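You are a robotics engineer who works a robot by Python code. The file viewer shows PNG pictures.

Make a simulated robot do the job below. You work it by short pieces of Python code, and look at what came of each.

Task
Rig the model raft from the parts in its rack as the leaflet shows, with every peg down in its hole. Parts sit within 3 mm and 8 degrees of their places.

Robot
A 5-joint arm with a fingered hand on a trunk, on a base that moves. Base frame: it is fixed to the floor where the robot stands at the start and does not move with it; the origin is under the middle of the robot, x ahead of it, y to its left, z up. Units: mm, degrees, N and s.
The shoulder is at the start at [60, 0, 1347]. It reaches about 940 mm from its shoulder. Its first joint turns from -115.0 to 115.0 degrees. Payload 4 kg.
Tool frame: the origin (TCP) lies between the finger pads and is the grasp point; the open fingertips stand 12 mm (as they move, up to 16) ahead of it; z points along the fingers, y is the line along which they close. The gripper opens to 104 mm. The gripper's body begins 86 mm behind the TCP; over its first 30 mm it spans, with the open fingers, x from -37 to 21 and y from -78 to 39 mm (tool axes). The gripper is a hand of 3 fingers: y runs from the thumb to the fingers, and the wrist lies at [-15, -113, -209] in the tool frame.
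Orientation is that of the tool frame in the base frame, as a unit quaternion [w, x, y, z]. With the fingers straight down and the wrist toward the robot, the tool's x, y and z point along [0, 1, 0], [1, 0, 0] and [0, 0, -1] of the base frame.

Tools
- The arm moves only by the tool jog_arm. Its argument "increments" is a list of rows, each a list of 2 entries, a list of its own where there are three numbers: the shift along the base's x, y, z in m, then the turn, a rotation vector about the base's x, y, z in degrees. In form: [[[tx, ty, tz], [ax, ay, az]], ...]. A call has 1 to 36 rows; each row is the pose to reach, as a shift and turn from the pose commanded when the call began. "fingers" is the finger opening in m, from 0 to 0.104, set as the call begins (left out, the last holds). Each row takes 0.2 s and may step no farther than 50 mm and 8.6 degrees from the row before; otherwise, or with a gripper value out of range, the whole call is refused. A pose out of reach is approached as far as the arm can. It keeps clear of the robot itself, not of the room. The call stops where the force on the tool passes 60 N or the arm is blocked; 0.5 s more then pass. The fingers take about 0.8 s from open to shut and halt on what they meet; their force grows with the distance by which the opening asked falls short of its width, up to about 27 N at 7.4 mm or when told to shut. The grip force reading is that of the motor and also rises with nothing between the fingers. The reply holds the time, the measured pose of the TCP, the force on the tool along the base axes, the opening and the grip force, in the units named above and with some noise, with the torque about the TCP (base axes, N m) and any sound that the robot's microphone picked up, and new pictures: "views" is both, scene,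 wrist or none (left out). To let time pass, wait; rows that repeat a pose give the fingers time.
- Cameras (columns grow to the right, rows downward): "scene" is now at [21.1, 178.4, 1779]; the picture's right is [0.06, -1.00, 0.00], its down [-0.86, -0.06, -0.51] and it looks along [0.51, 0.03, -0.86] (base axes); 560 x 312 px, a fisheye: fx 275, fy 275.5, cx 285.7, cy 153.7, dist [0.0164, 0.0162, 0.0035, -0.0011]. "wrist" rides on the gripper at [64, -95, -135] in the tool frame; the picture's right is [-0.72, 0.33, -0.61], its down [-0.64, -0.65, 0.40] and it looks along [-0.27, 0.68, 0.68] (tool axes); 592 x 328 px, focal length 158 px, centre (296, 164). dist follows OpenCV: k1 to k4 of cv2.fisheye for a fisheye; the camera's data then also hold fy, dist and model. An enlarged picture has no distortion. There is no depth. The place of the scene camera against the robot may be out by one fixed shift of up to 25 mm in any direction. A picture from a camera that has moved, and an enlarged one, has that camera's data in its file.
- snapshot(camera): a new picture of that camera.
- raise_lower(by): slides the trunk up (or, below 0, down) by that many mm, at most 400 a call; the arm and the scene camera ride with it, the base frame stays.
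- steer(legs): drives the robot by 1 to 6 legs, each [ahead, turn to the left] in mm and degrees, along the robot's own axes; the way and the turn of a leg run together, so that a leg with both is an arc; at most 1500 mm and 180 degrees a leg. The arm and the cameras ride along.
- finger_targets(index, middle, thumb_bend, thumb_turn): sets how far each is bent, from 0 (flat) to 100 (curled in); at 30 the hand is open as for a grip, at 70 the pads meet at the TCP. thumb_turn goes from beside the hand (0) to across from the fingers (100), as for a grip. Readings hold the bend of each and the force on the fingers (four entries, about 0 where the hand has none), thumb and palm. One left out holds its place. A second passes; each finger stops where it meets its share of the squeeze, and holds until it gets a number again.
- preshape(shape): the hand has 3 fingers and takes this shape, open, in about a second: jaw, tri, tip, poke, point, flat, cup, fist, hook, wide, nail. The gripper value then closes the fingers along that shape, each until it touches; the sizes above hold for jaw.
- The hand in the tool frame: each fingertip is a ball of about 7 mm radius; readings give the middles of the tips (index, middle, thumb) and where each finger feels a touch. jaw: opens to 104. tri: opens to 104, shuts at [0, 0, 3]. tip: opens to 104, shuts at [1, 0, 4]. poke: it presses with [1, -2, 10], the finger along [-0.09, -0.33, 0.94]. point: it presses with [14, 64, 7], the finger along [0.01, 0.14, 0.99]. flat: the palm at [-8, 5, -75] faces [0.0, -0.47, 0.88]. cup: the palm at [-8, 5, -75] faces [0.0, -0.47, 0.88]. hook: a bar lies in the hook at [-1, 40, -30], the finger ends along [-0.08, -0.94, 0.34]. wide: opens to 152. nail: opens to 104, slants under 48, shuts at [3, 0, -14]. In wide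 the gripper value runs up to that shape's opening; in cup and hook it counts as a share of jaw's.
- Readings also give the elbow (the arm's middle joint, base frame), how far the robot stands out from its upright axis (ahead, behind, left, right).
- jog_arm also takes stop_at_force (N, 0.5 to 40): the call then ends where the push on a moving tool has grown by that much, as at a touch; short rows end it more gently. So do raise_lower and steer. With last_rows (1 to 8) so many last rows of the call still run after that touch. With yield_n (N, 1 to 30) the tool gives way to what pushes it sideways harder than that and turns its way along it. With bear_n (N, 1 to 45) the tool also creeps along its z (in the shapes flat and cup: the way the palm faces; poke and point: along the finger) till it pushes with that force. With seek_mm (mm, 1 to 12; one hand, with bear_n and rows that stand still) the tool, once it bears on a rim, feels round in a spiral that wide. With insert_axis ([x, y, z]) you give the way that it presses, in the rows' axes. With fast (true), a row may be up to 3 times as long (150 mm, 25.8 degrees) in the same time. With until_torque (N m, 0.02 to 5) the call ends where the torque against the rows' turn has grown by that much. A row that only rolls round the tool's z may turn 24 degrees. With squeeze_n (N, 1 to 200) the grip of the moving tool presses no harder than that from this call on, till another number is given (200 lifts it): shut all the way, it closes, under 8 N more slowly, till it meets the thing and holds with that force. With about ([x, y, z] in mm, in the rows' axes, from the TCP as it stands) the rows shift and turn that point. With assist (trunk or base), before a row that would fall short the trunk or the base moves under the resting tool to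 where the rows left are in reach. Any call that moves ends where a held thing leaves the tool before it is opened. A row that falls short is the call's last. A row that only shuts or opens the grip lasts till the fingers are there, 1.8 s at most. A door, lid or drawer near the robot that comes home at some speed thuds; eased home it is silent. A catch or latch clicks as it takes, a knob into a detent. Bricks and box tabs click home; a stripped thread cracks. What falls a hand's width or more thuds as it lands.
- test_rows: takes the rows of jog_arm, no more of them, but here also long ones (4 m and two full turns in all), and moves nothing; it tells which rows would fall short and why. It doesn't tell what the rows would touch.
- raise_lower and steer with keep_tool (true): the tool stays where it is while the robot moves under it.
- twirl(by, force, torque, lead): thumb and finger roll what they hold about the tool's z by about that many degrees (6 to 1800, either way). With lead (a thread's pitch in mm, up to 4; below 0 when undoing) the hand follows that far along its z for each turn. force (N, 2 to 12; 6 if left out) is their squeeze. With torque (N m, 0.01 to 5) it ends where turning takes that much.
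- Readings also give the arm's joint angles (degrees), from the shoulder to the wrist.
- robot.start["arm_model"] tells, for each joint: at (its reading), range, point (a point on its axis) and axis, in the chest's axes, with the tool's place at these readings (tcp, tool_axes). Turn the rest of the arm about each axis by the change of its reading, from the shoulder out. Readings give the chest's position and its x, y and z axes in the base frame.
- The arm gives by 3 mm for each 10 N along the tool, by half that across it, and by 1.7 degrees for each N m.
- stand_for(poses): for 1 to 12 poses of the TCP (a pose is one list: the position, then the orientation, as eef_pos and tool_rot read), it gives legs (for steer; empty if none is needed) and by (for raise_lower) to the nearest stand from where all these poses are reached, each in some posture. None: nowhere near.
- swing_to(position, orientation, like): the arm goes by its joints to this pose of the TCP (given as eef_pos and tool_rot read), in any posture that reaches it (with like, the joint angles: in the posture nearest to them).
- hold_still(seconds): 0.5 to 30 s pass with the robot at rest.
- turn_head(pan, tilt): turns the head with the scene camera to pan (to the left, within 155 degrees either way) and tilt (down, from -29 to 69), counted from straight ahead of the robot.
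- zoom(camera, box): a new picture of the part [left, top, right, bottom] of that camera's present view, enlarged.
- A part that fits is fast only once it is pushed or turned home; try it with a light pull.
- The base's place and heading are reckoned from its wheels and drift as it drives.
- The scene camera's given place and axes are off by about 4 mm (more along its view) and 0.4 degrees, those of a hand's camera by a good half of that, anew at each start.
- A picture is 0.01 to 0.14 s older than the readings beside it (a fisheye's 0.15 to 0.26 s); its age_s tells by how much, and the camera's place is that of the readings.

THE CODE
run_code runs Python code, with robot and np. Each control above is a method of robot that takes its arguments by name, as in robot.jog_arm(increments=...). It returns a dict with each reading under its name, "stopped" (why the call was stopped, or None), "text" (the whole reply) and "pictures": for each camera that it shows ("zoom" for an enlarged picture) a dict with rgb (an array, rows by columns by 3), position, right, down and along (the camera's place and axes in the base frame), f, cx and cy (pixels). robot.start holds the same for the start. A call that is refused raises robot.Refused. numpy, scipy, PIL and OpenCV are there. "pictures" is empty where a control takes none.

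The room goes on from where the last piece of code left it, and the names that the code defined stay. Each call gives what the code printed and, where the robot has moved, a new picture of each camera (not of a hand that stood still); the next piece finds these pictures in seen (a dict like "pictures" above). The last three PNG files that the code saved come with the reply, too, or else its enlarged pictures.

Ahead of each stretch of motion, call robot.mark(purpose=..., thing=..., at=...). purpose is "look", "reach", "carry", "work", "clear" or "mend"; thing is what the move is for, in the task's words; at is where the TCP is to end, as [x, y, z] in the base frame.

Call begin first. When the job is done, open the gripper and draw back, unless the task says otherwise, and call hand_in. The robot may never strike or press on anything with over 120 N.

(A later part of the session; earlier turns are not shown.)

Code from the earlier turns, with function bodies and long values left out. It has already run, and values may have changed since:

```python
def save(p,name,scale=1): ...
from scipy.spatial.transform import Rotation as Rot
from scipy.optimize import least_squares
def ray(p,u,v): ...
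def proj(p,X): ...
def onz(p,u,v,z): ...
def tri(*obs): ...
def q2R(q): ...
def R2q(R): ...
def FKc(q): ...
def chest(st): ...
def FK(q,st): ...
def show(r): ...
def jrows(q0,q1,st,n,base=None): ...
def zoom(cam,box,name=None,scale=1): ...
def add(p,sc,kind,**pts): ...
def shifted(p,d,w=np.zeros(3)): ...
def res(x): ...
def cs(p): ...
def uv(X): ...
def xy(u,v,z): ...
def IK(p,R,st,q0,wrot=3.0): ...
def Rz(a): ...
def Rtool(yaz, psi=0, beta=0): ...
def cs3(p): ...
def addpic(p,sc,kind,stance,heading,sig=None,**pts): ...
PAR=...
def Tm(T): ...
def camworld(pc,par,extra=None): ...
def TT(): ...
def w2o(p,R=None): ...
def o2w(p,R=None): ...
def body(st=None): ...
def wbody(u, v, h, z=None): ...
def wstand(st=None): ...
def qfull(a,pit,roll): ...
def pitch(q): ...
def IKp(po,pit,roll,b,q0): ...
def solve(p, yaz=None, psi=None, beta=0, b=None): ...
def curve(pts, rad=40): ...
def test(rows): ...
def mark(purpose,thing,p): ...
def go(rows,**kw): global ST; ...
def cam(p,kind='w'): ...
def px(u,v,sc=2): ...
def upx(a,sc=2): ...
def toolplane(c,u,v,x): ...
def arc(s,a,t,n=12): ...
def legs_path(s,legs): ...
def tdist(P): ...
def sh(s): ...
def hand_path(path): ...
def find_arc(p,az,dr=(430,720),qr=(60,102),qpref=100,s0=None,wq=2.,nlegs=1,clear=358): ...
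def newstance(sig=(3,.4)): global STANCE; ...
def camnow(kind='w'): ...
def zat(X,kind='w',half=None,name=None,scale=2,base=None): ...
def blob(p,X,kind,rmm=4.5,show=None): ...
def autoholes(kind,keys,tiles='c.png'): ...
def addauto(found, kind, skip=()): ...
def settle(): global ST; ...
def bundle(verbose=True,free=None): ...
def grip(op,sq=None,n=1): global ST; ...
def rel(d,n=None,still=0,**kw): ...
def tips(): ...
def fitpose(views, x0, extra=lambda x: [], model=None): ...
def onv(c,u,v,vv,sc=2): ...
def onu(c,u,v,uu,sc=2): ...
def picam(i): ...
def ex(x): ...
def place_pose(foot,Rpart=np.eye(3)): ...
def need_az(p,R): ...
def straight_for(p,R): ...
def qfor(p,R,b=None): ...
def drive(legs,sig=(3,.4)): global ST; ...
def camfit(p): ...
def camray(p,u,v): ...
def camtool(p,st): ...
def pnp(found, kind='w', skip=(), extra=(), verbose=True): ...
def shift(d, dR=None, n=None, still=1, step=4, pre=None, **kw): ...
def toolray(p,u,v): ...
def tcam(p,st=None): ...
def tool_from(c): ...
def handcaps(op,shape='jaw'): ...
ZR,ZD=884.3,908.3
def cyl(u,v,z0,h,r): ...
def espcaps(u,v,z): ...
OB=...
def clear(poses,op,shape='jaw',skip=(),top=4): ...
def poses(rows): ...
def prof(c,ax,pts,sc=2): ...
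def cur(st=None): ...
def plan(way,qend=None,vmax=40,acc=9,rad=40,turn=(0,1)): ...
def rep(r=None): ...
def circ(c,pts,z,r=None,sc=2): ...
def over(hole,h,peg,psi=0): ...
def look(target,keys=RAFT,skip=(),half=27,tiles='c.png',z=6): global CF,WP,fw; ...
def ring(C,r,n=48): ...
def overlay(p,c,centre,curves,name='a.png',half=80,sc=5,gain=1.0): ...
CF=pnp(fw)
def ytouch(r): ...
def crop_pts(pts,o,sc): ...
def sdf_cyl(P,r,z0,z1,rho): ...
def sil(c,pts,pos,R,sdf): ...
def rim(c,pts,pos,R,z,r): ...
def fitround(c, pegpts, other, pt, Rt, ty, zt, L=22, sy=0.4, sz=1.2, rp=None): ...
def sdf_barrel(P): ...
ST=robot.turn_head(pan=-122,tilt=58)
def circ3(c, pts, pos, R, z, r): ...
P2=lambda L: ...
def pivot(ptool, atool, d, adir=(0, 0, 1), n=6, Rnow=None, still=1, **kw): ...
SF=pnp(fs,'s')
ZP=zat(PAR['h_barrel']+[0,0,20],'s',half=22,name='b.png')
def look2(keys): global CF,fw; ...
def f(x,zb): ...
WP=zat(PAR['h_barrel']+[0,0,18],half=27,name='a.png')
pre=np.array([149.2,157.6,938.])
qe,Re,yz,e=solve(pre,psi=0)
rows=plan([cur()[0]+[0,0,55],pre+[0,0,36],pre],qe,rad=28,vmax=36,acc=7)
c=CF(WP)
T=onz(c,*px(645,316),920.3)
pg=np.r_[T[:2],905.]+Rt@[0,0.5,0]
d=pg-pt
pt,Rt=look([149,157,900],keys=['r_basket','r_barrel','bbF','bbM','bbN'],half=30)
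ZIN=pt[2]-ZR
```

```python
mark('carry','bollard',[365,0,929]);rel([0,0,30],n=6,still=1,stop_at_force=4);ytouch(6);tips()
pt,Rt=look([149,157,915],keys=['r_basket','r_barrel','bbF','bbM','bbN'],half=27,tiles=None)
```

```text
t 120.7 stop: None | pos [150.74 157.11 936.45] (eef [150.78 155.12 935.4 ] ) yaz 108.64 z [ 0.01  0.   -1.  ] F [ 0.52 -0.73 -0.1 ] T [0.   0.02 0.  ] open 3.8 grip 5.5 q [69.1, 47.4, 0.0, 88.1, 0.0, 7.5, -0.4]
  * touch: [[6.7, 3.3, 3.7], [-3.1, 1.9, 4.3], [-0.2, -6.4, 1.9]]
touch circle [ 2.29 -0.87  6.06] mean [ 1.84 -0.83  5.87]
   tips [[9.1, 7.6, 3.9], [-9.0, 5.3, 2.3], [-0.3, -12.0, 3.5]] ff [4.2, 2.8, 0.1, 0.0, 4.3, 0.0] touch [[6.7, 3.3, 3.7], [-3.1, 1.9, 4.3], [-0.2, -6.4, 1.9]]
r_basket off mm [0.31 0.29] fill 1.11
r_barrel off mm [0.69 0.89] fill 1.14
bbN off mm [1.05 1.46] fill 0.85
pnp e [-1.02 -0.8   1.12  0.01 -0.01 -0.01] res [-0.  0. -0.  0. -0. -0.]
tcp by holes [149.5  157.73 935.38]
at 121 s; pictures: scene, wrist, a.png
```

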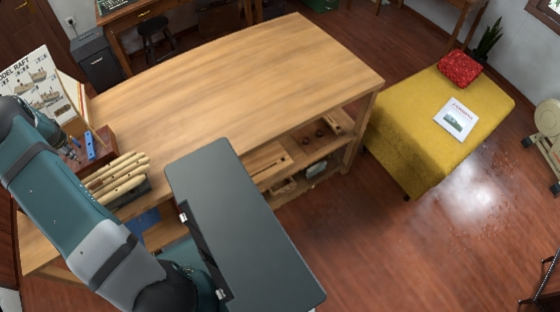

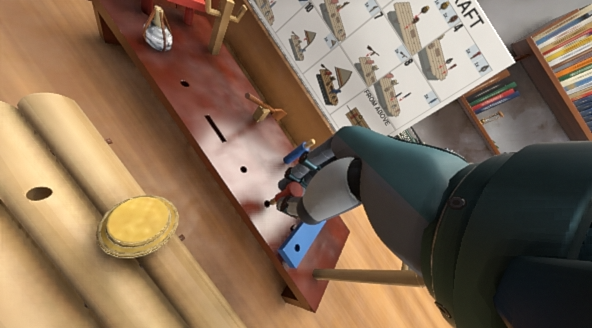

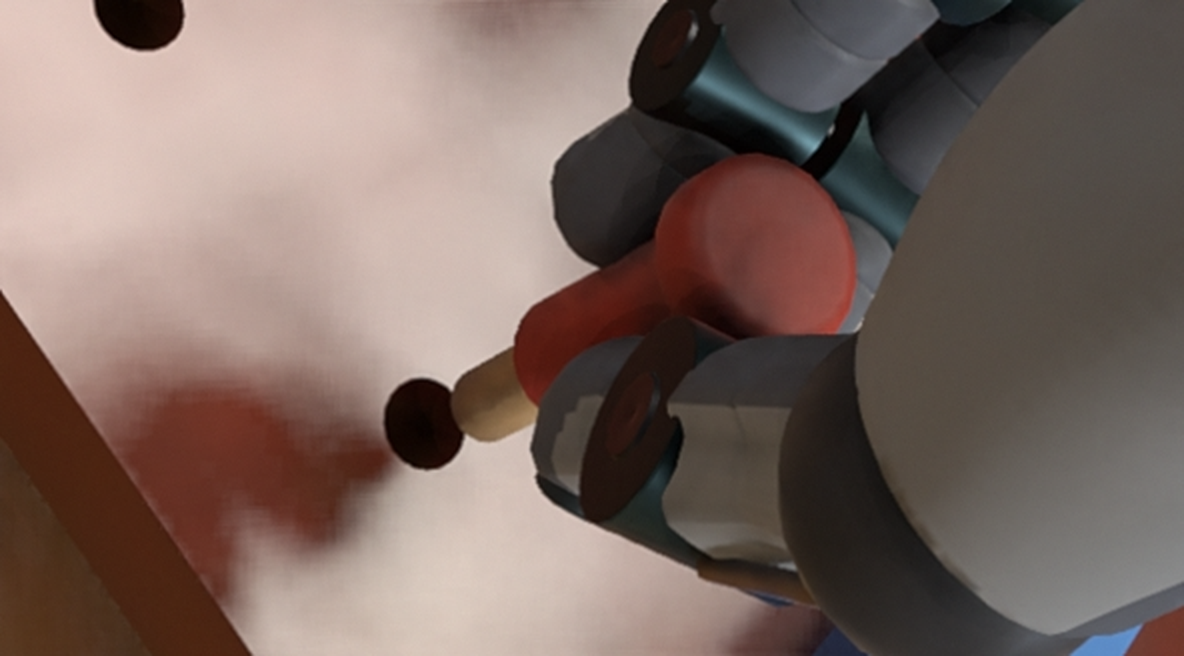

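```python
g=[149.4,157.5,ZR];z=zat(g);r=blob(z,g,'w',5.2);PAR['r_boll']=onz(CF(z),*r[0],ZR) if r else np.array(g);print(PAR['r_boll'])
PEG=np.array([0,-0.5,42.8]);p,qe,Re=over(PAR['h_boll'],4.5,PEG)
rows=plan([cur()[0]+[10,-25,42],[235,55,985],p+[-6,2,22],p],qe,rad=[30,60,20],vmax=34,acc=6);clear(poses(rows),8,skip=['bollard'])
go(rows+[rows[-1]]);ytouch(6)
pt,Rt=look(PAR['h_boll'],skip=['h_boll','h_barrel','h_basket'],z=18)
```

```text
[149.4 157.5 884.3]
rows 14 ikerr 0.0 qmin [ 69.  20.  89. -11.  -0.] qmax [ 88.  46. 131.   8.   0.]
clear [('post2', (33.0, 'middle')), ('deck', (35.3, 'index')), ('rack', (40.1, 'index')), ('post1', (42.4, 'index'))]
t 123.9 stop: None | pos [364.33   1.1  954.15] (eef [366.43  -4.   954.3 ] ) yaz 89.00 z [ 0.  0. -1.] F [-0.16  0.54 -0.4 ] T [ 0.02 -0.    0.02] open 2.3 grip 5.4 q [88.3, 23.0, 0.0, 131.2, 0.0, -11.4, 0.2]
  * touch: [[4.8, 3.9, 4.0], [-3.9, 2.2, 4.2], [1.4, -7.4, 2.7]]
touch circle [ 1.28 -1.2   6.19] mean [ 1.65 -0.95  5.98]
h_postF off mm [-0.12  0.68] fill 0.73
h_postN off mm [0.04 0.44] fill 1.10
h_mast off mm [-0.14  0.66] fill 1.14
h_anch off mm [-0.15  0.5 ] fill 0.89
pnp e [ 0.36 -0.53 -0.45  0.02 -0.   -0.01] res [-0.1  0.1 -0.1  0.4  0.4 -0.4 -0.2 -0.2]
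tcp by holes [364.09   1.31 954.91]
at 124 s; pictures: scene, wrist, c.png, a.png
```

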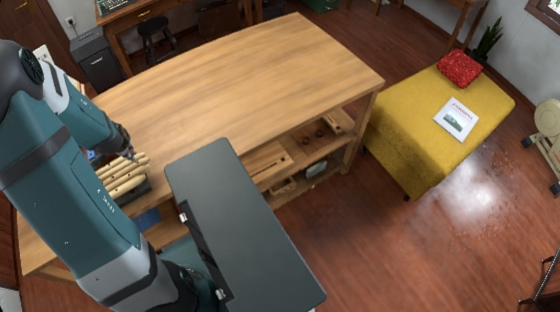

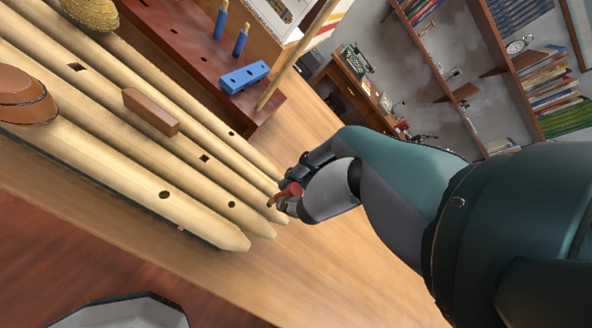

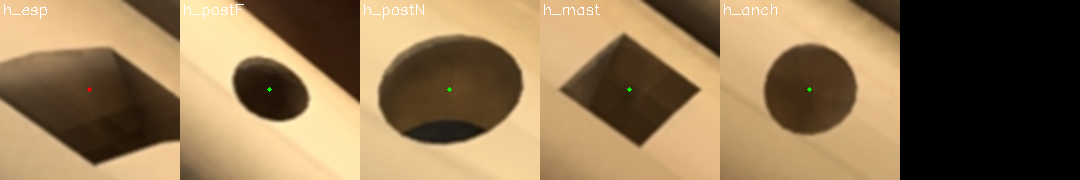

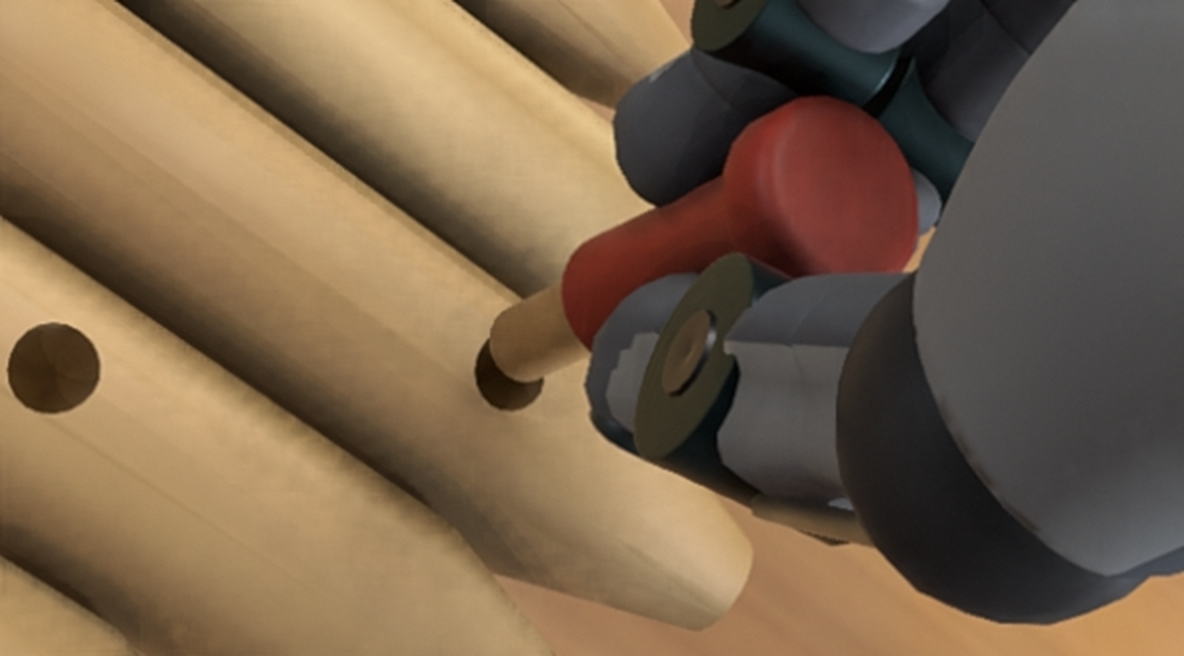

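```python
def slook(target,keys,half=50,sc=9,name='b.png',gain=1.2,tiles=None):
    global SF,ZP,SO
    fs=autoholes('s',keys,tiles);SF=pnp(fs,'s');ZP=zat(target,'s',half=22);SO=overlay(ZP,SF(ZP),target,[],half=half,sc=sc,name=name,gain=gain)
slook(PAR['h_boll']+[0,0,16],['h_postF','h_postN','h_mast','h_anch','bbF','bbM','bbN'],half=60,sc=8)
WO=overlay(WP,CF(WP),PAR['h_boll']+[0,0,10],[],half=55,sc=8,gain=1.2)
```

```text
h_postF off mm [ 0.77 -1.49] fill 0.74
h_postN off mm [ 0.69 -1.64] fill 0.78
h_mast off mm [ 0.75 -1.53] fill 0.96
h_anch off mm [ 0.9  -1.47] fill 0.73
bbN off mm [ 0.44 -1.33] fill 0.80
pnp e [-0.57  0.93 -0.2  -0.04  0.    0.  ] res [-0.1  0.   0.1  0.3 -0.1  0.1 -0.3 -0.   0.4 -0.2]
at 124 s; pictures: b.png, a.png
```

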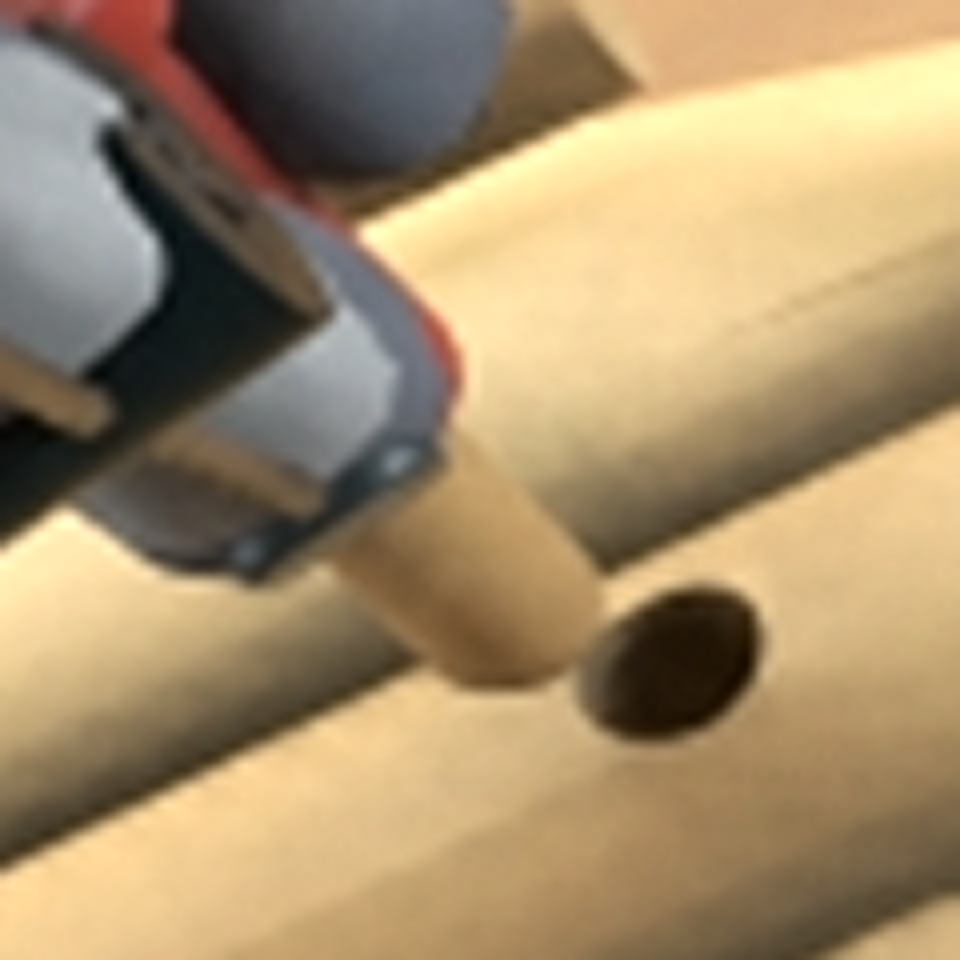

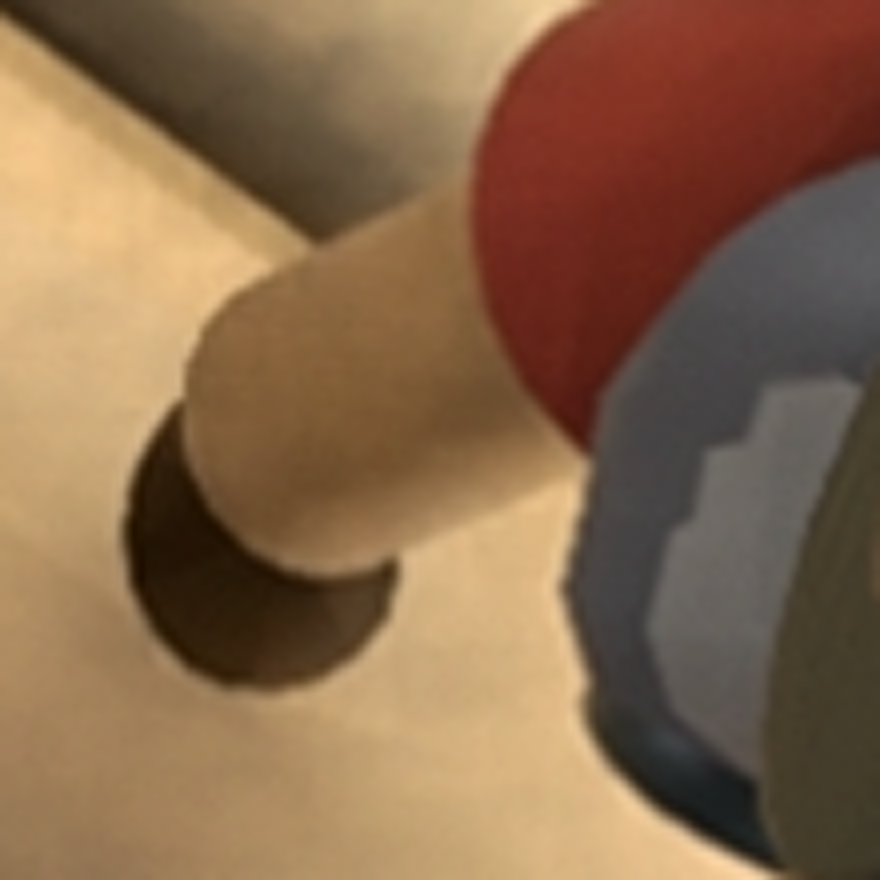

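```python
def anchor_cam(c,X,uv_):
    d=np.array(uv_)-proj(c,X)[0];print('hole off px',d);return dict(c,cx=c['cx']+d[0],cy=c['cy']+d[1])
def fitpart(terms,x0,prior=None,L=22,ex=()):
    def f(x):
        R=Rot.from_rotvec([x[3],x[4],0],degrees=True).as_matrix();pos=x[:3]
        return np.r_[np.concatenate([t(pos,R,x[5:]) for t in terms]),prior(pos,R,x[5:]) if prior else []]
    s=least_squares(f,np.r_[x0,0.1,0.1,ex],diff_step=1e-5);x=s.x;R=Rot.from_rotvec([x[3],x[4],0],degrees=True).as_matrix()
    tip=x[:3]-R[:,2]*L;sd=np.sqrt(np.diag(np.linalg.inv(s.jac.T@s.jac)))
    print('shoulder',x[:3],'tilt',x[3:5],'more',x[5:],'tip',tip,'sd',sd,'\n res',s.fun.round(1));return tip,R,x
def pegsdf(P,L=22,rho=2.5): return sdf_cyl(P,3.97,-L,10,rho)
cw=anchor_cam(CF(WP),PAR['h_boll'],crop_pts([(261,541)],WO,8)[0]);cs_=anchor_cam(SF(ZP),PAR['h_boll'],crop_pts([(668,663)],SO,8)[0])
wpeg=crop_pts([(460,182),(330,238),(240,290),(200,335),(184,400),(195,475),(240,545),(320,579),(400,555),(500,505),(575,470)],WO,8)
wsh=crop_pts([(585,452),(520,385),(478,290),(470,190),(495,90),(560,20)],WO,8)+P2([(650,212),(715,180)])
wcap=P2([(724,175),(742,132),(775,110),(820,96),(870,113),(905,160),(918,215),(905,268)])
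speg=crop_pts([(455,430),(540,508),(595,565),(603,610),(575,660),(510,690),(450,678),(380,620),(335,570)],SO,8)
ssh=crop_pts([(170,50),(260,150),(430,305),(462,370)],SO,8)
terms=[lambda p,R,e:sil(cw,wpeg,p,R,lambda P:pegsdf(P,e[0],e[1]))/.12,lambda p,R,e:sil(cw,wsh,p,R,lambda P:sdf_cyl(P,6,0,30,.6))/.2,lambda p,R,e:sil(cw,wcap,p,R,lambda P:sdf_cyl(P,e[2],28,36,2.))/.25,
 lambda p,R,e:sil(cs_,speg,p,R,lambda P:pegsdf(P,e[0],e[1]))/.2,lambda p,R,e:sil(cs_,ssh,p,R,lambda P:sdf_cyl(P,6,0,30,.6))/.3]
tip,Rp,x=fitpart(terms,pt+[0,0,-21],lambda p,R,e:(e-[22,2.5,9])/[1,1,.3],ex=[22,2.5,9])
o=Rt.T@(x[:3]-pt);ax=Rt.T@Rp[:,2];print('shoulder in tool',o,'at touches',o+ax*(3.5-o[2])/ax[2],ax)
```

```text
hole off px [0.73 0.45]
hole off px [-0.06 -0.35]
shoulder [362.12  -0.34 933.37] tilt [-1.61  1.23] more [19.49  3.56  8.99] tip [361.65  -0.96 911.38] sd [0.05 0.1  0.24 0.39 0.21 0.55 0.72 0.12] 
 res [-0.9  0.8  0.2  0.3 -0.9 -1.1  0.4  1.5  0.2 -0.8 -1.1  0.9  1.1  1.1  1.1  1.7  1.7 -0.  -0.6 -1.8 -0.7 -0.4  0.2  1.4  0.8  0.5  0.5 -1.6  0.3  1.1  0.7
  0.  -0.2 -0.9  0.  -0.3 -1.2 -1.5  1.3  0.6 -2.5  1.1 -0. ]
shoulder in tool [ 1.94 -1.78 21.53] at touches [ 1.56 -1.19  3.5 ] [-0.02  0.03 -1.  ]
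at 124 s; pictures: none, as the robot has not moved
```

```python
tip=x[:3]-Rp[:,2]*x[5];TIP=Rt.T@(tip-pt);AX=Rt.T@Rp[:,2];print(TIP)
pivot(TIP,AX,np.array([365,0,909.8])-tip,n=3,Rnow=Rt,still=1)
pt,Rt=look(PAR['h_boll'],skip=['h_boll','h_barrel','h_basket','h_esp'],z=18,tiles=None);print('tip',pt+Rt@TIP)
def pegcurve(tip,R,r=3.97): return np.array([tip+R@[r*np.cos(a),r*np.sin(a),z] for z in (3.97,) for a in np.linspace(0,2*np.pi,40)])
WO=overlay(WP,CF(WP),PAR['h_boll']+[0,0,8],[(ring(PAR['h_boll'],4.2),(0,255,0)),(pegcurve(pt+Rt@TIP,np.eye(3)),(0,0,255))],half=50,sc=8,gain=1.2)
slook(PAR['h_boll']+[0,0,8],['h_postF','h_postN','h_mast','h_anch','bbN'],half=40,sc=10)
```

```text
[ 2.35 -2.42 41.01]
q end [ 88.45  23.59 132.27 -14.71  -1.72]
t 124.8 stop: None | pos [366.72   0.38 950.43] (eef [369.05  -2.91 950.6 ] ) yaz 90.11 z [ 0.02  0.03 -1.  ] F [ 0.85 -0.11  0.1 ] T [-0.04  0.02  0.02] open 2.3 grip 5.0 q [88.5, 23.5, 0.0, 132.4, 0.0, -14.5, -1.4]
  * touch: [[6.9, 3.5, 4.4], [-4.2, 2.2, 3.7], [0.4, -6.5, 2.9]]
h_postF off mm [0.12 0.67] fill 0.70
h_postN off mm [0.32 0.45] fill 1.09
h_mast off mm [0.11 0.66] fill 1.11
h_anch off mm [0.1  0.49] fill 0.88
pnp e [ 0.14 -0.54 -0.5   0.01 -0.   -0.  ] res [-0.2  0.2 -0.1  0.3  0.4 -0.4 -0.1 -0.2]
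tcp by holes [366.29   0.45 951.07]
tip [364.61  -0.72 909.97]
h_postF off mm [ 0.79 -1.49] fill 0.73
h_postN off mm [ 0.73 -1.63] fill 0.78
h_mast off mm [ 0.76 -1.51] fill 0.96
h_anch off mm [ 0.9  -1.45] fill 0.74
pnp e [-0.28  0.8  -0.24 -0.03 -0.02 -0.03] res [ 0.  -0.   0.1  0.2  0.1 -0.  -0.2 -0.1]
at 125 s; pictures: scene, wrist, a.png, b.png
```

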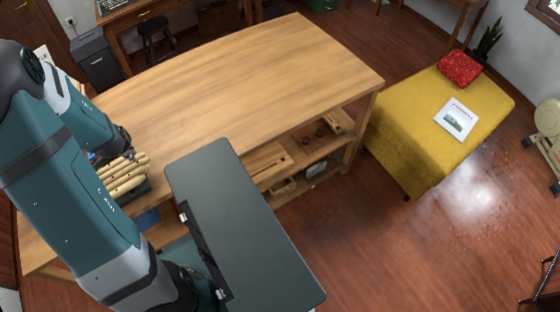

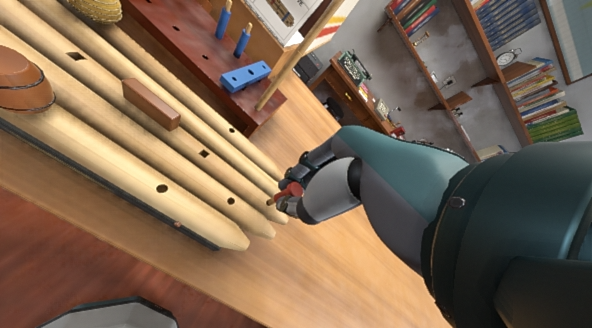

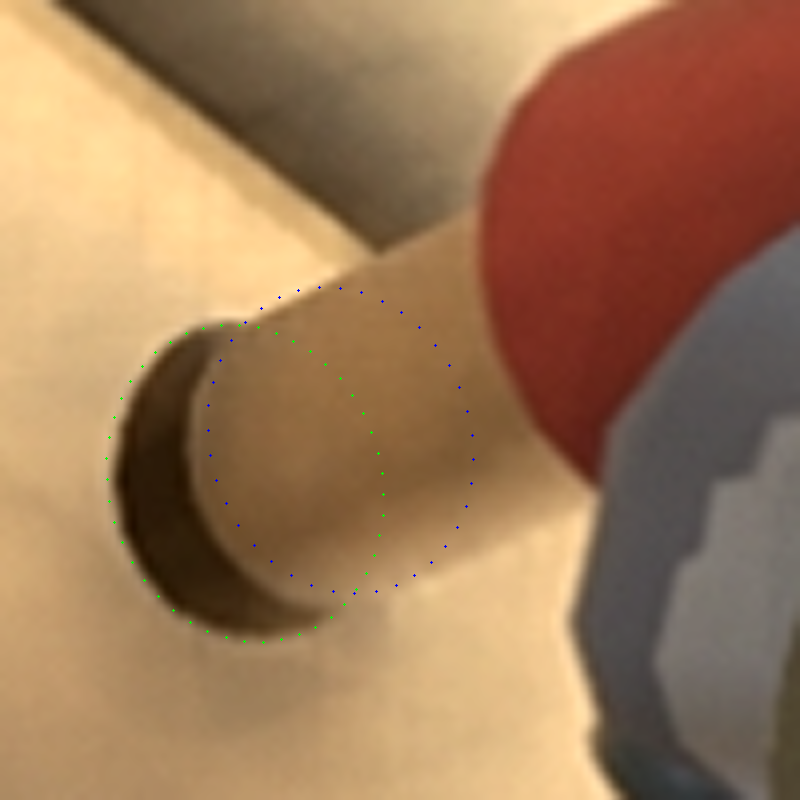

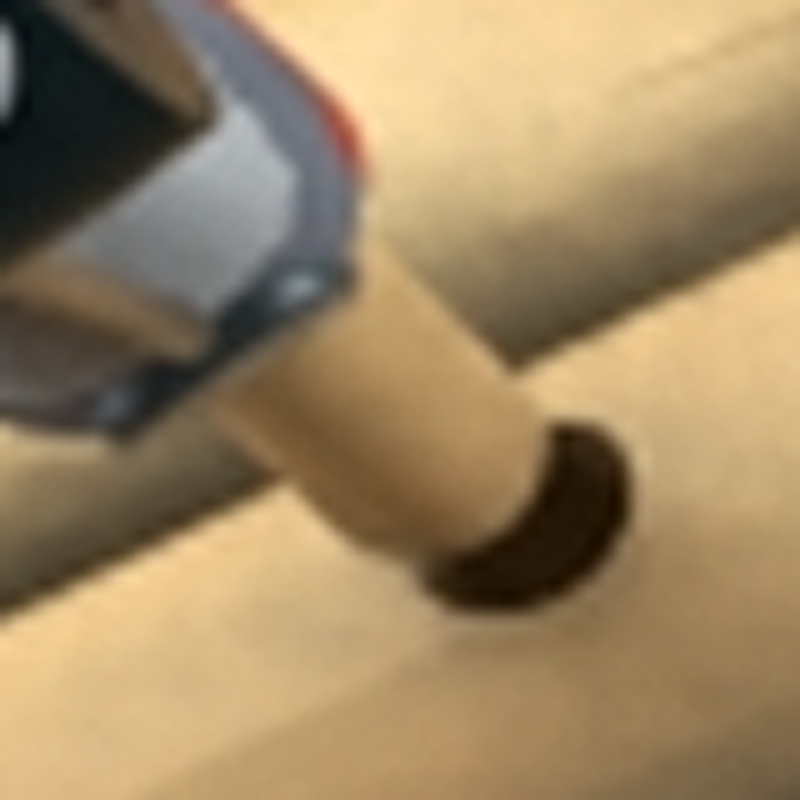

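```python
def inhand(pt,Rt,TIP,hole):
    tp=pt+Rt@TIP;print('tip',tp)
    return overlay(WP,CF(WP),np.array(hole)+[0,0,8],[(ring(hole,4.2),(0,255,0)),(pegcurve(tp,np.eye(3)),(0,0,255)),(ring(tp+[0,0,20],6),(0,255,255))],half=70,sc=6,gain=1.3)
shift([0.3,0.6,-7],pre=[[0.3,0.6,-0.3]],step=1.2,still=1,stop_at_force=2);tips()
pt,Rt=look(PAR['h_boll'],skip=['h_boll','h_barrel','h_basket','h_esp'],z=18,tiles=None);inhand(pt,Rt,TIP,PAR['h_boll'])
```

```text
t 126.4 stop: None | pos [366.14   0.84 942.28] (eef [368.96  -2.87 941.1 ] ) yaz 90.18 z [ 0.02  0.03 -1.  ] F [0.28 0.31 0.1 ] T [-0.02 -0.01  0.  ] open 2.3 grip 4.9 q [88.5, 25.0, 0.0, 132.2, 0.0, -15.9, -1.4]
  * touch: [[6.5, 4.1, 3.2], [-3.6, 2.4, 5.7], [1.4, -7.5, 3.5]]
   tips [[9.1, 7.6, 3.9], [-8.1, 5.0, 3.2], [-0.1, -11.9, 2.7]] ff [4.9, 3.3, 0.0, 0.1, 4.6, 0.0] touch [[6.5, 4.1, 3.2], [-3.6, 2.4, 5.7], [1.4, -7.5, 3.5]]
h_postF off mm [-0.5  -0.27] fill 0.69
h_postN off mm [-0.48 -0.13] fill 1.10
h_mast off mm [-0.59 -0.12] fill 1.10
h_anch off mm [-0.38 -0.11] fill 0.87
pnp e [ 0.33  0.13  0.13 -0.03  0.02  0.04] res [-0.   0.3 -0.2  0.3  0.6 -0.4 -0.3 -0.2]
tcp by holes [366.57   0.9  942.35]
tip [364.93  -0.28 901.24]
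at 126 s; pictures: scene, wrist, a.png
```

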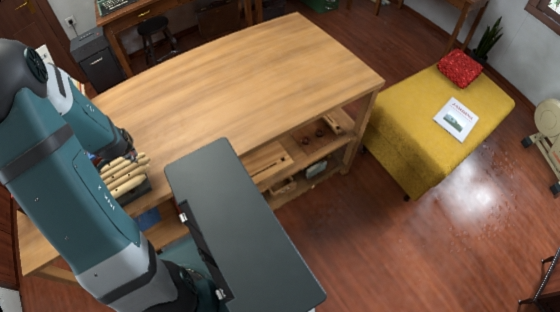

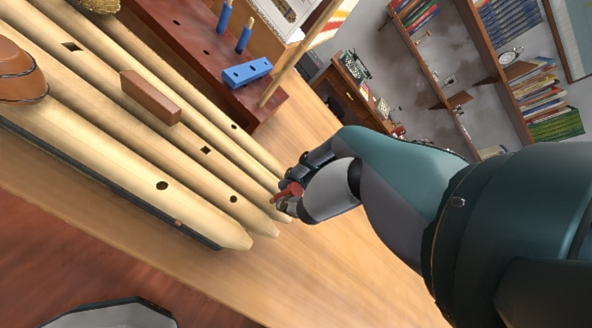

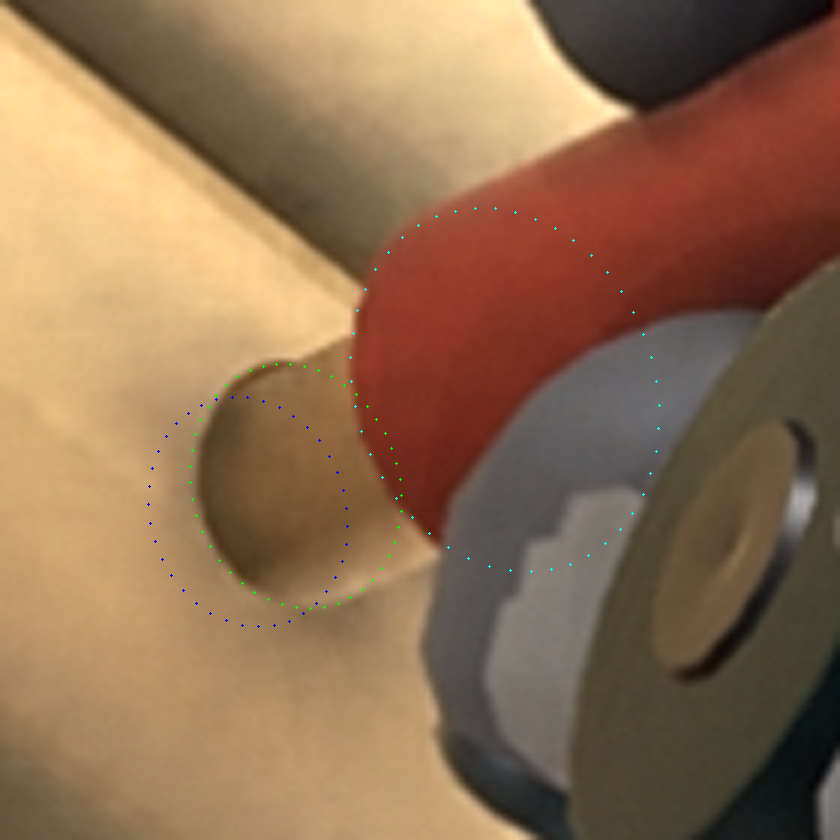

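```python
shift([0,0.1,-13.5],step=2.5,still=1,stop_at_force=2.5);tips();print('shoulder z',(cur()[0]+cur()[1]@TIP)[2]+19.5)
OB['bollard']=cyl(365,0,ZD,36,9)
mark('clear','bollard',cur()[0]);grip(0.036)
WP=zat(PAR['h_boll']+[0,0,18],half=27);overlay(WP,cam(WP),PAR['h_boll']+[0,0,18],[(ring([365,0,ZD],6),(0,255,0)),(ring([365,0,ZD+35],8.5),(0,255,0))],half=130,sc=3,gain=1.3,name='b.png')
pre=np.array([-100,164,952.]);qe,Re,yz,e=solve(pre,psi=0);print(qe,e)
clear([(pre-[0,0,z],solve(pre-[0,0,z],psi=0)[1]) for z in range(0,55,10)],40,skip=['anchor'])
rows=plan([cur()[0]+[0,0,60],[120,20,1005],[-85,135,995],pre],qe,rad=[40,120,30],vmax=45,acc=8);clear(poses(rows)[5:],40);print(test(rows))
```

```text
t 128.0 stop: None | pos [366.74   1.14 930.51] (eef [368.74  -1.16 929.3 ] ) yaz 90.19 z [ 0.02  0.03 -1.  ] F [0.36 0.03 0.9 ] T [-0.01 -0.    0.  ] open 2.2 grip 5.4 q [88.5, 27.2, 0.0, 131.8, 0.0, -17.7, -1.4]
  * touch: [[6.5, 4.2, 3.8], [-4.1, 1.6, 4.3], [1.3, -7.0, 3.0]]
   tips [[8.5, 7.0, 4.1], [-8.1, 5.0, 3.2], [0.2, -12.3, 3.6]] ff [4.8, 3.2, 0.0, 0.1, 4.8, 0.1] touch [[6.5, 4.2, 3.8], [-4.1, 1.6, 4.3], [1.3, -7.0, 3.0]]
shoulder z 908.9068785176088
t 129.3 stop: None | pos [366.74   1.18 930.54] (eef [368.74  -1.16 929.3 ] ) yaz 90.19 z [ 0.02  0.03 -1.  ] F [ 0.37 -1.22 -0.4 ] T [-0.02  0.02  0.02] open 36.5 grip 0.1 q [88.5, 27.2, 0.0, 131.8, 0.0, -17.7, -1.4]
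tips [[8.2, 25.6, 3.9], [-8.4, 24.9, 3.7], [-0.8, -26.8, 2.8]] ff [0.0, 0.0, 0.1, 0.0, 0.0, 0.0] touch None
[51.57 70.81  0.   38.78  0.   33.4  -0.01] 1.723210391679743e-13
clear [('esp', (0.8, 'middle')), ('rack', (5.7, 'index')), ('red', (6.6, 'index')), ('table', (70.0, 'index'))]
rows 18 ikerr 0.0 qmin [ 52.  18.  41. -17.  -1.] qmax [ 89.  70. 132.  32.  -0.]
clear [('esp', (4.1, 'middle')), ('bollard', (16.0, 'thumb')), ('anchor', (16.2, 'thumb')), ('red', (26.3, 'index'))]
True
at 129 s; pictures: scene, wrist, b.png
```

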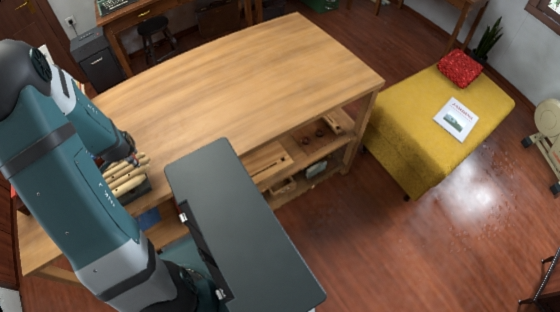

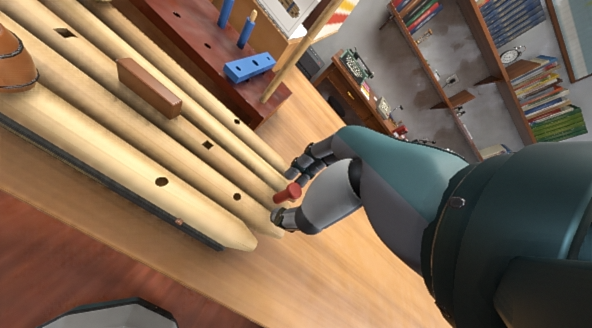

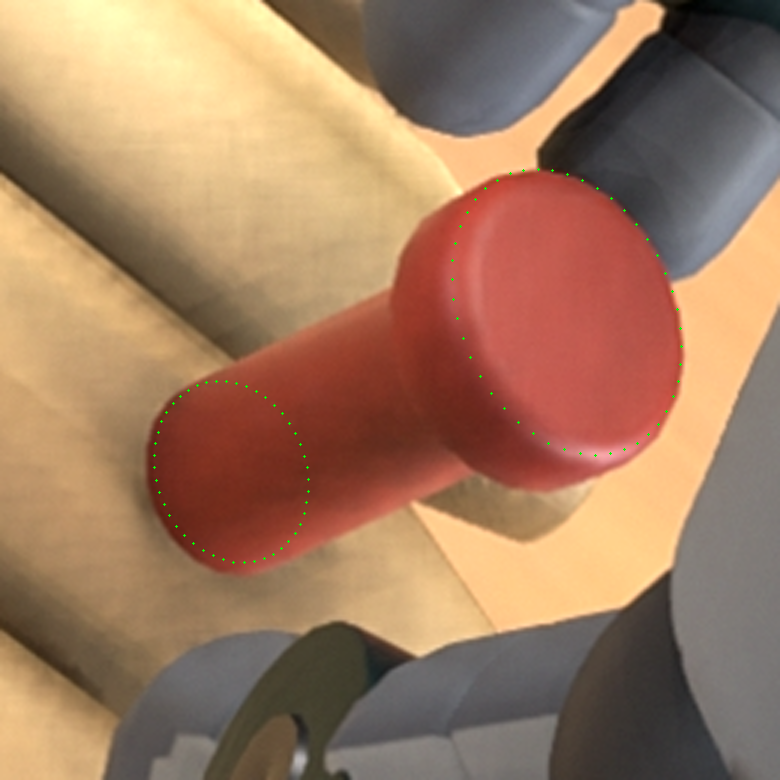

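```python
A0=PAR['anchT'];print(A0,prof(picam(6),A0,[(375,745),(484,745),(368,742),(493,742),(383,775),(478,775),(388,705),(470,705)]))
print(prof(picam(10),A0,[(306,190),(412,190),(315,160),(395,228),(340,142),(370,235)]))
print([onv(picam(6),432,v,164) for v in (680,802)])
for psi in (0,-5,-10):
    for beta in (0,-6,-12):
        q,R,yz,e=solve([-100,164,901],psi=psi,beta=beta);pg=np.array([-100,164,898.5])-R@[0,0,3.5];print(psi,beta,round(yz),q[3].round(),end=' ')
        clear([(pg+[0,0,z],R) for z in range(0,60,4)],36,skip=['anchor'],top=3)
```

```text
[-100.29  163.4   928.86] [[ 13.25 899.2 ]
 [ 12.88 893.5 ]
 [ 14.77 900.62]
 [ 15.17 894.13]
 [ 12.7  888.66]
 [ 10.25 883.52]
 [  8.39 911.62]
 [ 11.07 907.54]]
[[ 12.19 887.35]
 [ 11.76 911.28]
 [ 11.95 907.19]
 [ 12.95 882.34]
 [  7.98 920.38]
 [  7.54 868.12]]
[array([-97.3 , 164.  , 917.32]), array([-102.46,  164.  ,  875.64])]
0 0 126 37.0 clear [('esp', (0.8, 'middle')), ('rack', (5.7, 'index')), ('red', (7.5, 'index'))]
0 -6 126 49.0 clear [('esp', (1.5, 'middle')), ('rack', (3.6, 'thumb')), ('red', (9.3, 'index'))]
0 -12 126 58.0 clear [('rack', (1.0, 'thumb')), ('esp', (3.3, 'middle')), ('red', (10.9, 'index'))]
-5 0 133 37.0 clear [('red', (3.2, 'index')), ('rack', (5.2, 'index')), ('esp', (9.0, 'middle'))]
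-5 -6 132 49.0 clear [('rack', (3.6, 'thumb')), ('red', (5.9, 'index')), ('esp', (8.3, 'middle'))]
-5 -12 131 57.0 clear [('rack', (1.0, 'thumb')), ('red', (8.1, 'index')), ('esp', (8.8, 'middle'))]
-10 0 140 38.0 clear [('red', (-0.1, 'index')), ('rack', (4.7, 'index')), ('esp', (13.9, 'middle'))]
-10 -6 138 50.0 clear [('red', (3.0, 'index')), ('rack', (3.6, 'thumb')), ('esp', (13.2, 'middle'))]
-10 -12 137 58.0 clear [('rack', (1.0, 'thumb')), ('red', (5.6, 'index')), ('esp', (12.9, 'middle'))]
at 129 s; pictures: none, as the robot has not moved
```

```python
qe,Re,yz,e=solve([-100.3,163.7,945],psi=-4,beta=-7);pre=np.array([-100.3,163.7,943.])-Re@[0,0,3.5]
rows=plan([cur()[0]+[0,0,60],[120,20,1005],[-85,130,990],pre],qe,rad=[40,120,30],vmax=45,acc=8);clear(poses(rows)[5:],36)
mark('reach','anchor',pre);go(rows+[rows[-1]])
pt,Rt=look([-100,164,905],keys=['r_basket','r_barrel','r_boll','bbF','bbM','bbN'],half=30)
```

```text
rows 18 ikerr 0.0 qmin [ 51.  18.  54. -17.  -6.] qmax [ 88.  65. 132.  17.  -1.]
clear [('anchor', (8.8, 'thumb')), ('esp', (8.8, 'middle')), ('bollard', (14.6, 'thumb')), ('red', (24.1, 'index'))]
t 133.4 stop: None | pos [-100.31  163.68  945.55] (eef [-98.61 161.04 944.9 ] ) yaz 130.95 z [-0.02  0.14 -0.99] F [-0.35  0.19  1.  ] T [-0.   -0.02 -0.03] open 36.5 grip 0.1 q [51.5, 64.9, 0.0, 54.1, 0.0, 16.9, -6.1]
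r_basket off mm [-0.12  0.5 ] fill 1.18
pnp e [ 0.08 -0.35  0.22  0.01  0.    0.  ] res [ 0. -0.]
tcp by holes [-100.67  163.92  945.64]
at 133 s; pictures: scene, wrist, c.png, a.png
```

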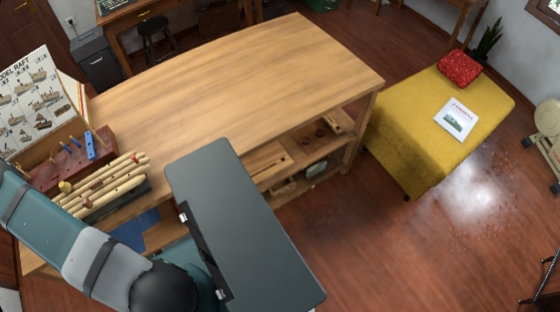

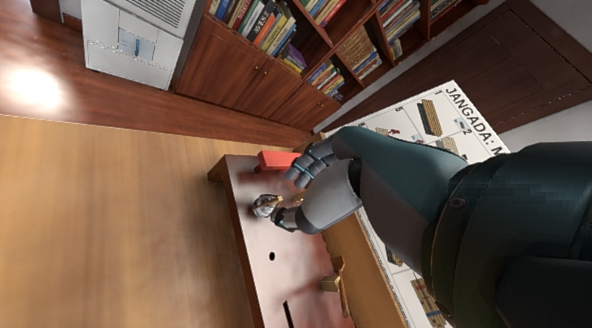

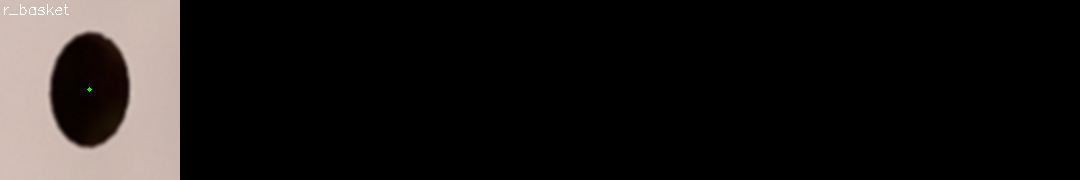

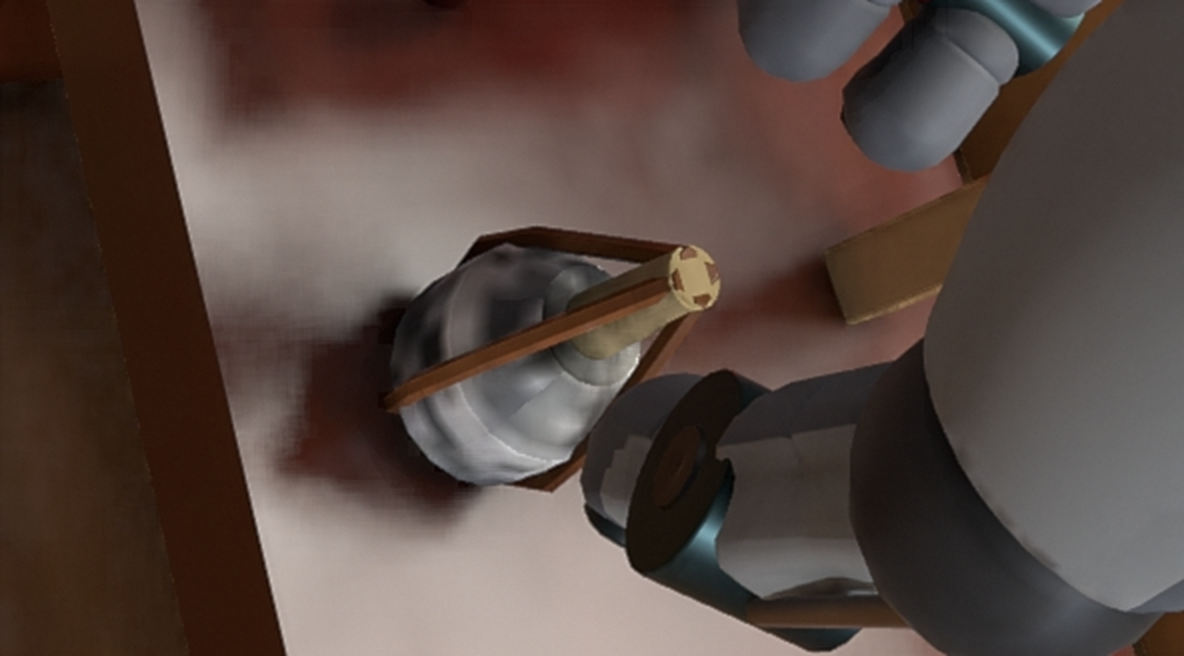

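```python
c=CF(WP);T=onz(c,*px(694,278),929.2);print(T)
print('knees',onu(c,385,405,T[0]-.4),onv(c,535,227,T[1]+.4),onv(c,552,491,T[1]-.4))
print(prof(c,T,[(500,246),(490,485),(530,479),(560,462),(450,272)]))
for z in (891,893,895,897): print(z,circ(c,[(446,290),(440,330),(447,370),(462,410),(490,447),(530,470)],z)[0],circ(c,[(400,320),(391,360),(405,425),(440,468),(490,485)],z)[0])
```

```text
[-100.23  163.66  929.2 ]
knees [-100.63  150.88  888.16] [-113.52  164.06  906.6 ] [-85.07 163.26 896.5 ]
[[ 12.88 903.62]
 [ 11.87 884.59]
 [ 12.98 892.31]
 [ 12.47 898.41]
 [ 13.02 893.41]]
891 [-101.65  174.07   16.04] [-100.35  163.16   12.75]
893 [-101.44  172.44   15.85] [-100.16  161.66   12.6 ]
895 [-101.23  170.81   15.67] [-99.97 160.15  12.46]
897 [-101.03  169.18   15.48] [-99.78 158.65  12.31]
at 133 s; pictures: none, as the robot has not moved
```

```python
pg=np.array([-100.2,163.7,897.6])-Rt@[0,-0.4,3.5];d=pg-pt;print(d)
shift(d,step=5,pre=[[d[0],d[1],-8]],stop_at_force=2.5);tips()
assert not ST['stopped']
grip(0,6);TCH=[];ytouch(13)
pt,Rt=look([-100,164,905],keys=['r_basket'],half=30,tiles=None);print('shoulder in tool',Rt.T@([-100.2,163.7,ZR]-pt));SH0=Rt.T@([-100.2,163.7,ZR]-pt);RG=Rt
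```

```text
[  0.29  -0.41 -44.53]
t 135.6 stop: None | pos [-100.9   161.9   903.29] (eef [-97.27 159.3  901.2 ] ) yaz 130.99 z [-0.02  0.14 -0.99] F [ 0.37  0.26 -0.4 ] T [-0.   -0.02  0.03] open 36.5 grip 0.0 q [51.4, 69.1, 0.0, 53.4, 0.0, 13.4, -6.1]
   tips [[8.2, 25.6, 3.9], [-8.4, 24.9, 3.7], [-0.8, -26.8, 2.8]] ff [0.0, 0.0, 0.1, 0.1, 0.0, 0.0] touch None
t 136.9 stop: None | pos [-100.94  161.92  903.3 ] (eef [-97.27 159.3  901.2 ] ) yaz 131.00 z [-0.02  0.14 -0.99] F [ 0.06  0.54 -0.3 ] T [ 0.01 -0.   -0.01] open 20.6 grip 4.2 q [51.4, 69.1, 0.0, 53.4, 0.0, 13.4, -6.1]
tips [[9.1, 17.0, 3.9], [-9.0, 16.9, 3.4], [0.0, -19.5, 2.9]] ff [0.7, 2.8, 0.0, 0.0, 3.6, 0.0] touch [[4.9, 12.4, 3.3], [-7.3, 12.5, 4.0], [-0.3, -13.1, 3.8]]
touch circle [-1.29  0.39 13.5 ] mean [-1.29  0.39 13.5 ]
r_basket off mm [ 0.23 -0.78] fill 1.02
pnp e [-0.22  0.57 -0.32 -0.01 -0.    0.  ] res [-0.  0.]
tcp by holes [-100.4   161.51  903.07]
shoulder in tool [-0.14 -0.77 18.88]
at 137 s; pictures: scene, wrist, a.png
```

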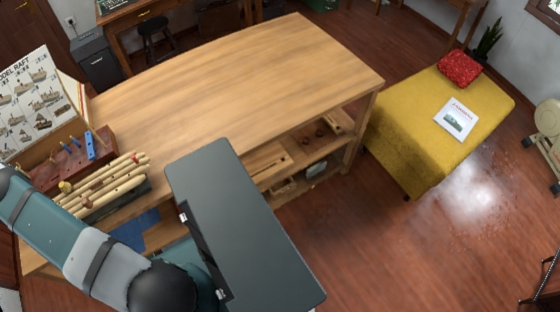

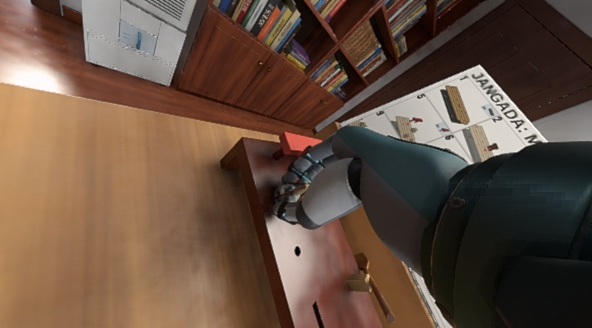

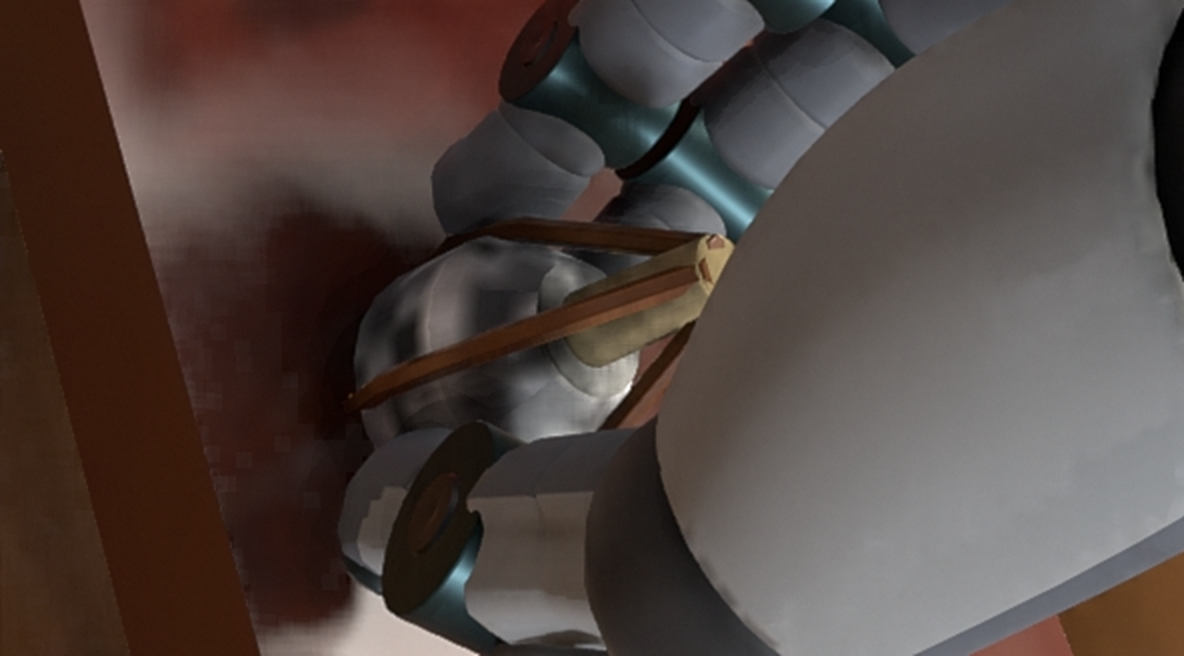

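```python
WA0=WP;mark('carry','anchor',[325,-26,927]);rel([0,0,28],n=6,still=1,stop_at_force=3);ytouch(13);tips()
pt,Rt=look([-100,164,920],keys=['r_basket'],half=27,tiles=None)
```

```text
t 138.5 stop: None | pos [-100.07  161.73  928.3 ] (eef [-99.09 158.24 928.6 ] ) yaz 130.94 z [-0.02  0.14 -0.99] F [0.58 0.03 0.1 ] T [0.01 0.02 0.  ] open 20.2 grip 5.6 q [51.4, 66.3, 0.0, 54.3, 0.0, 15.2, -6.1]
  * touch: [[4.9, 12.1, 3.3], [-7.1, 12.1, 4.5], [0.1, -13.5, 2.7]]
touch circle [-1.1  -0.02 13.51] mean [-1.19  0.18 13.51]
   tips [[8.8, 16.1, 3.1], [-7.9, 17.3, 5.1], [-0.8, -17.6, 2.5]] ff [1.6, 3.9, 0.0, 0.0, 4.9, 0.1] touch [[4.9, 12.1, 3.3], [-7.1, 12.1, 4.5], [0.1, -13.5, 2.7]]
r_basket off mm [0.03 1.24] fill 1.12
pnp e [-0.07 -0.89  0.51  0.01 -0.    0.  ] res [-0. -0.]
tcp by holes [-101.07  162.1   928.36]
at 139 s; pictures: scene, wrist, a.png
```

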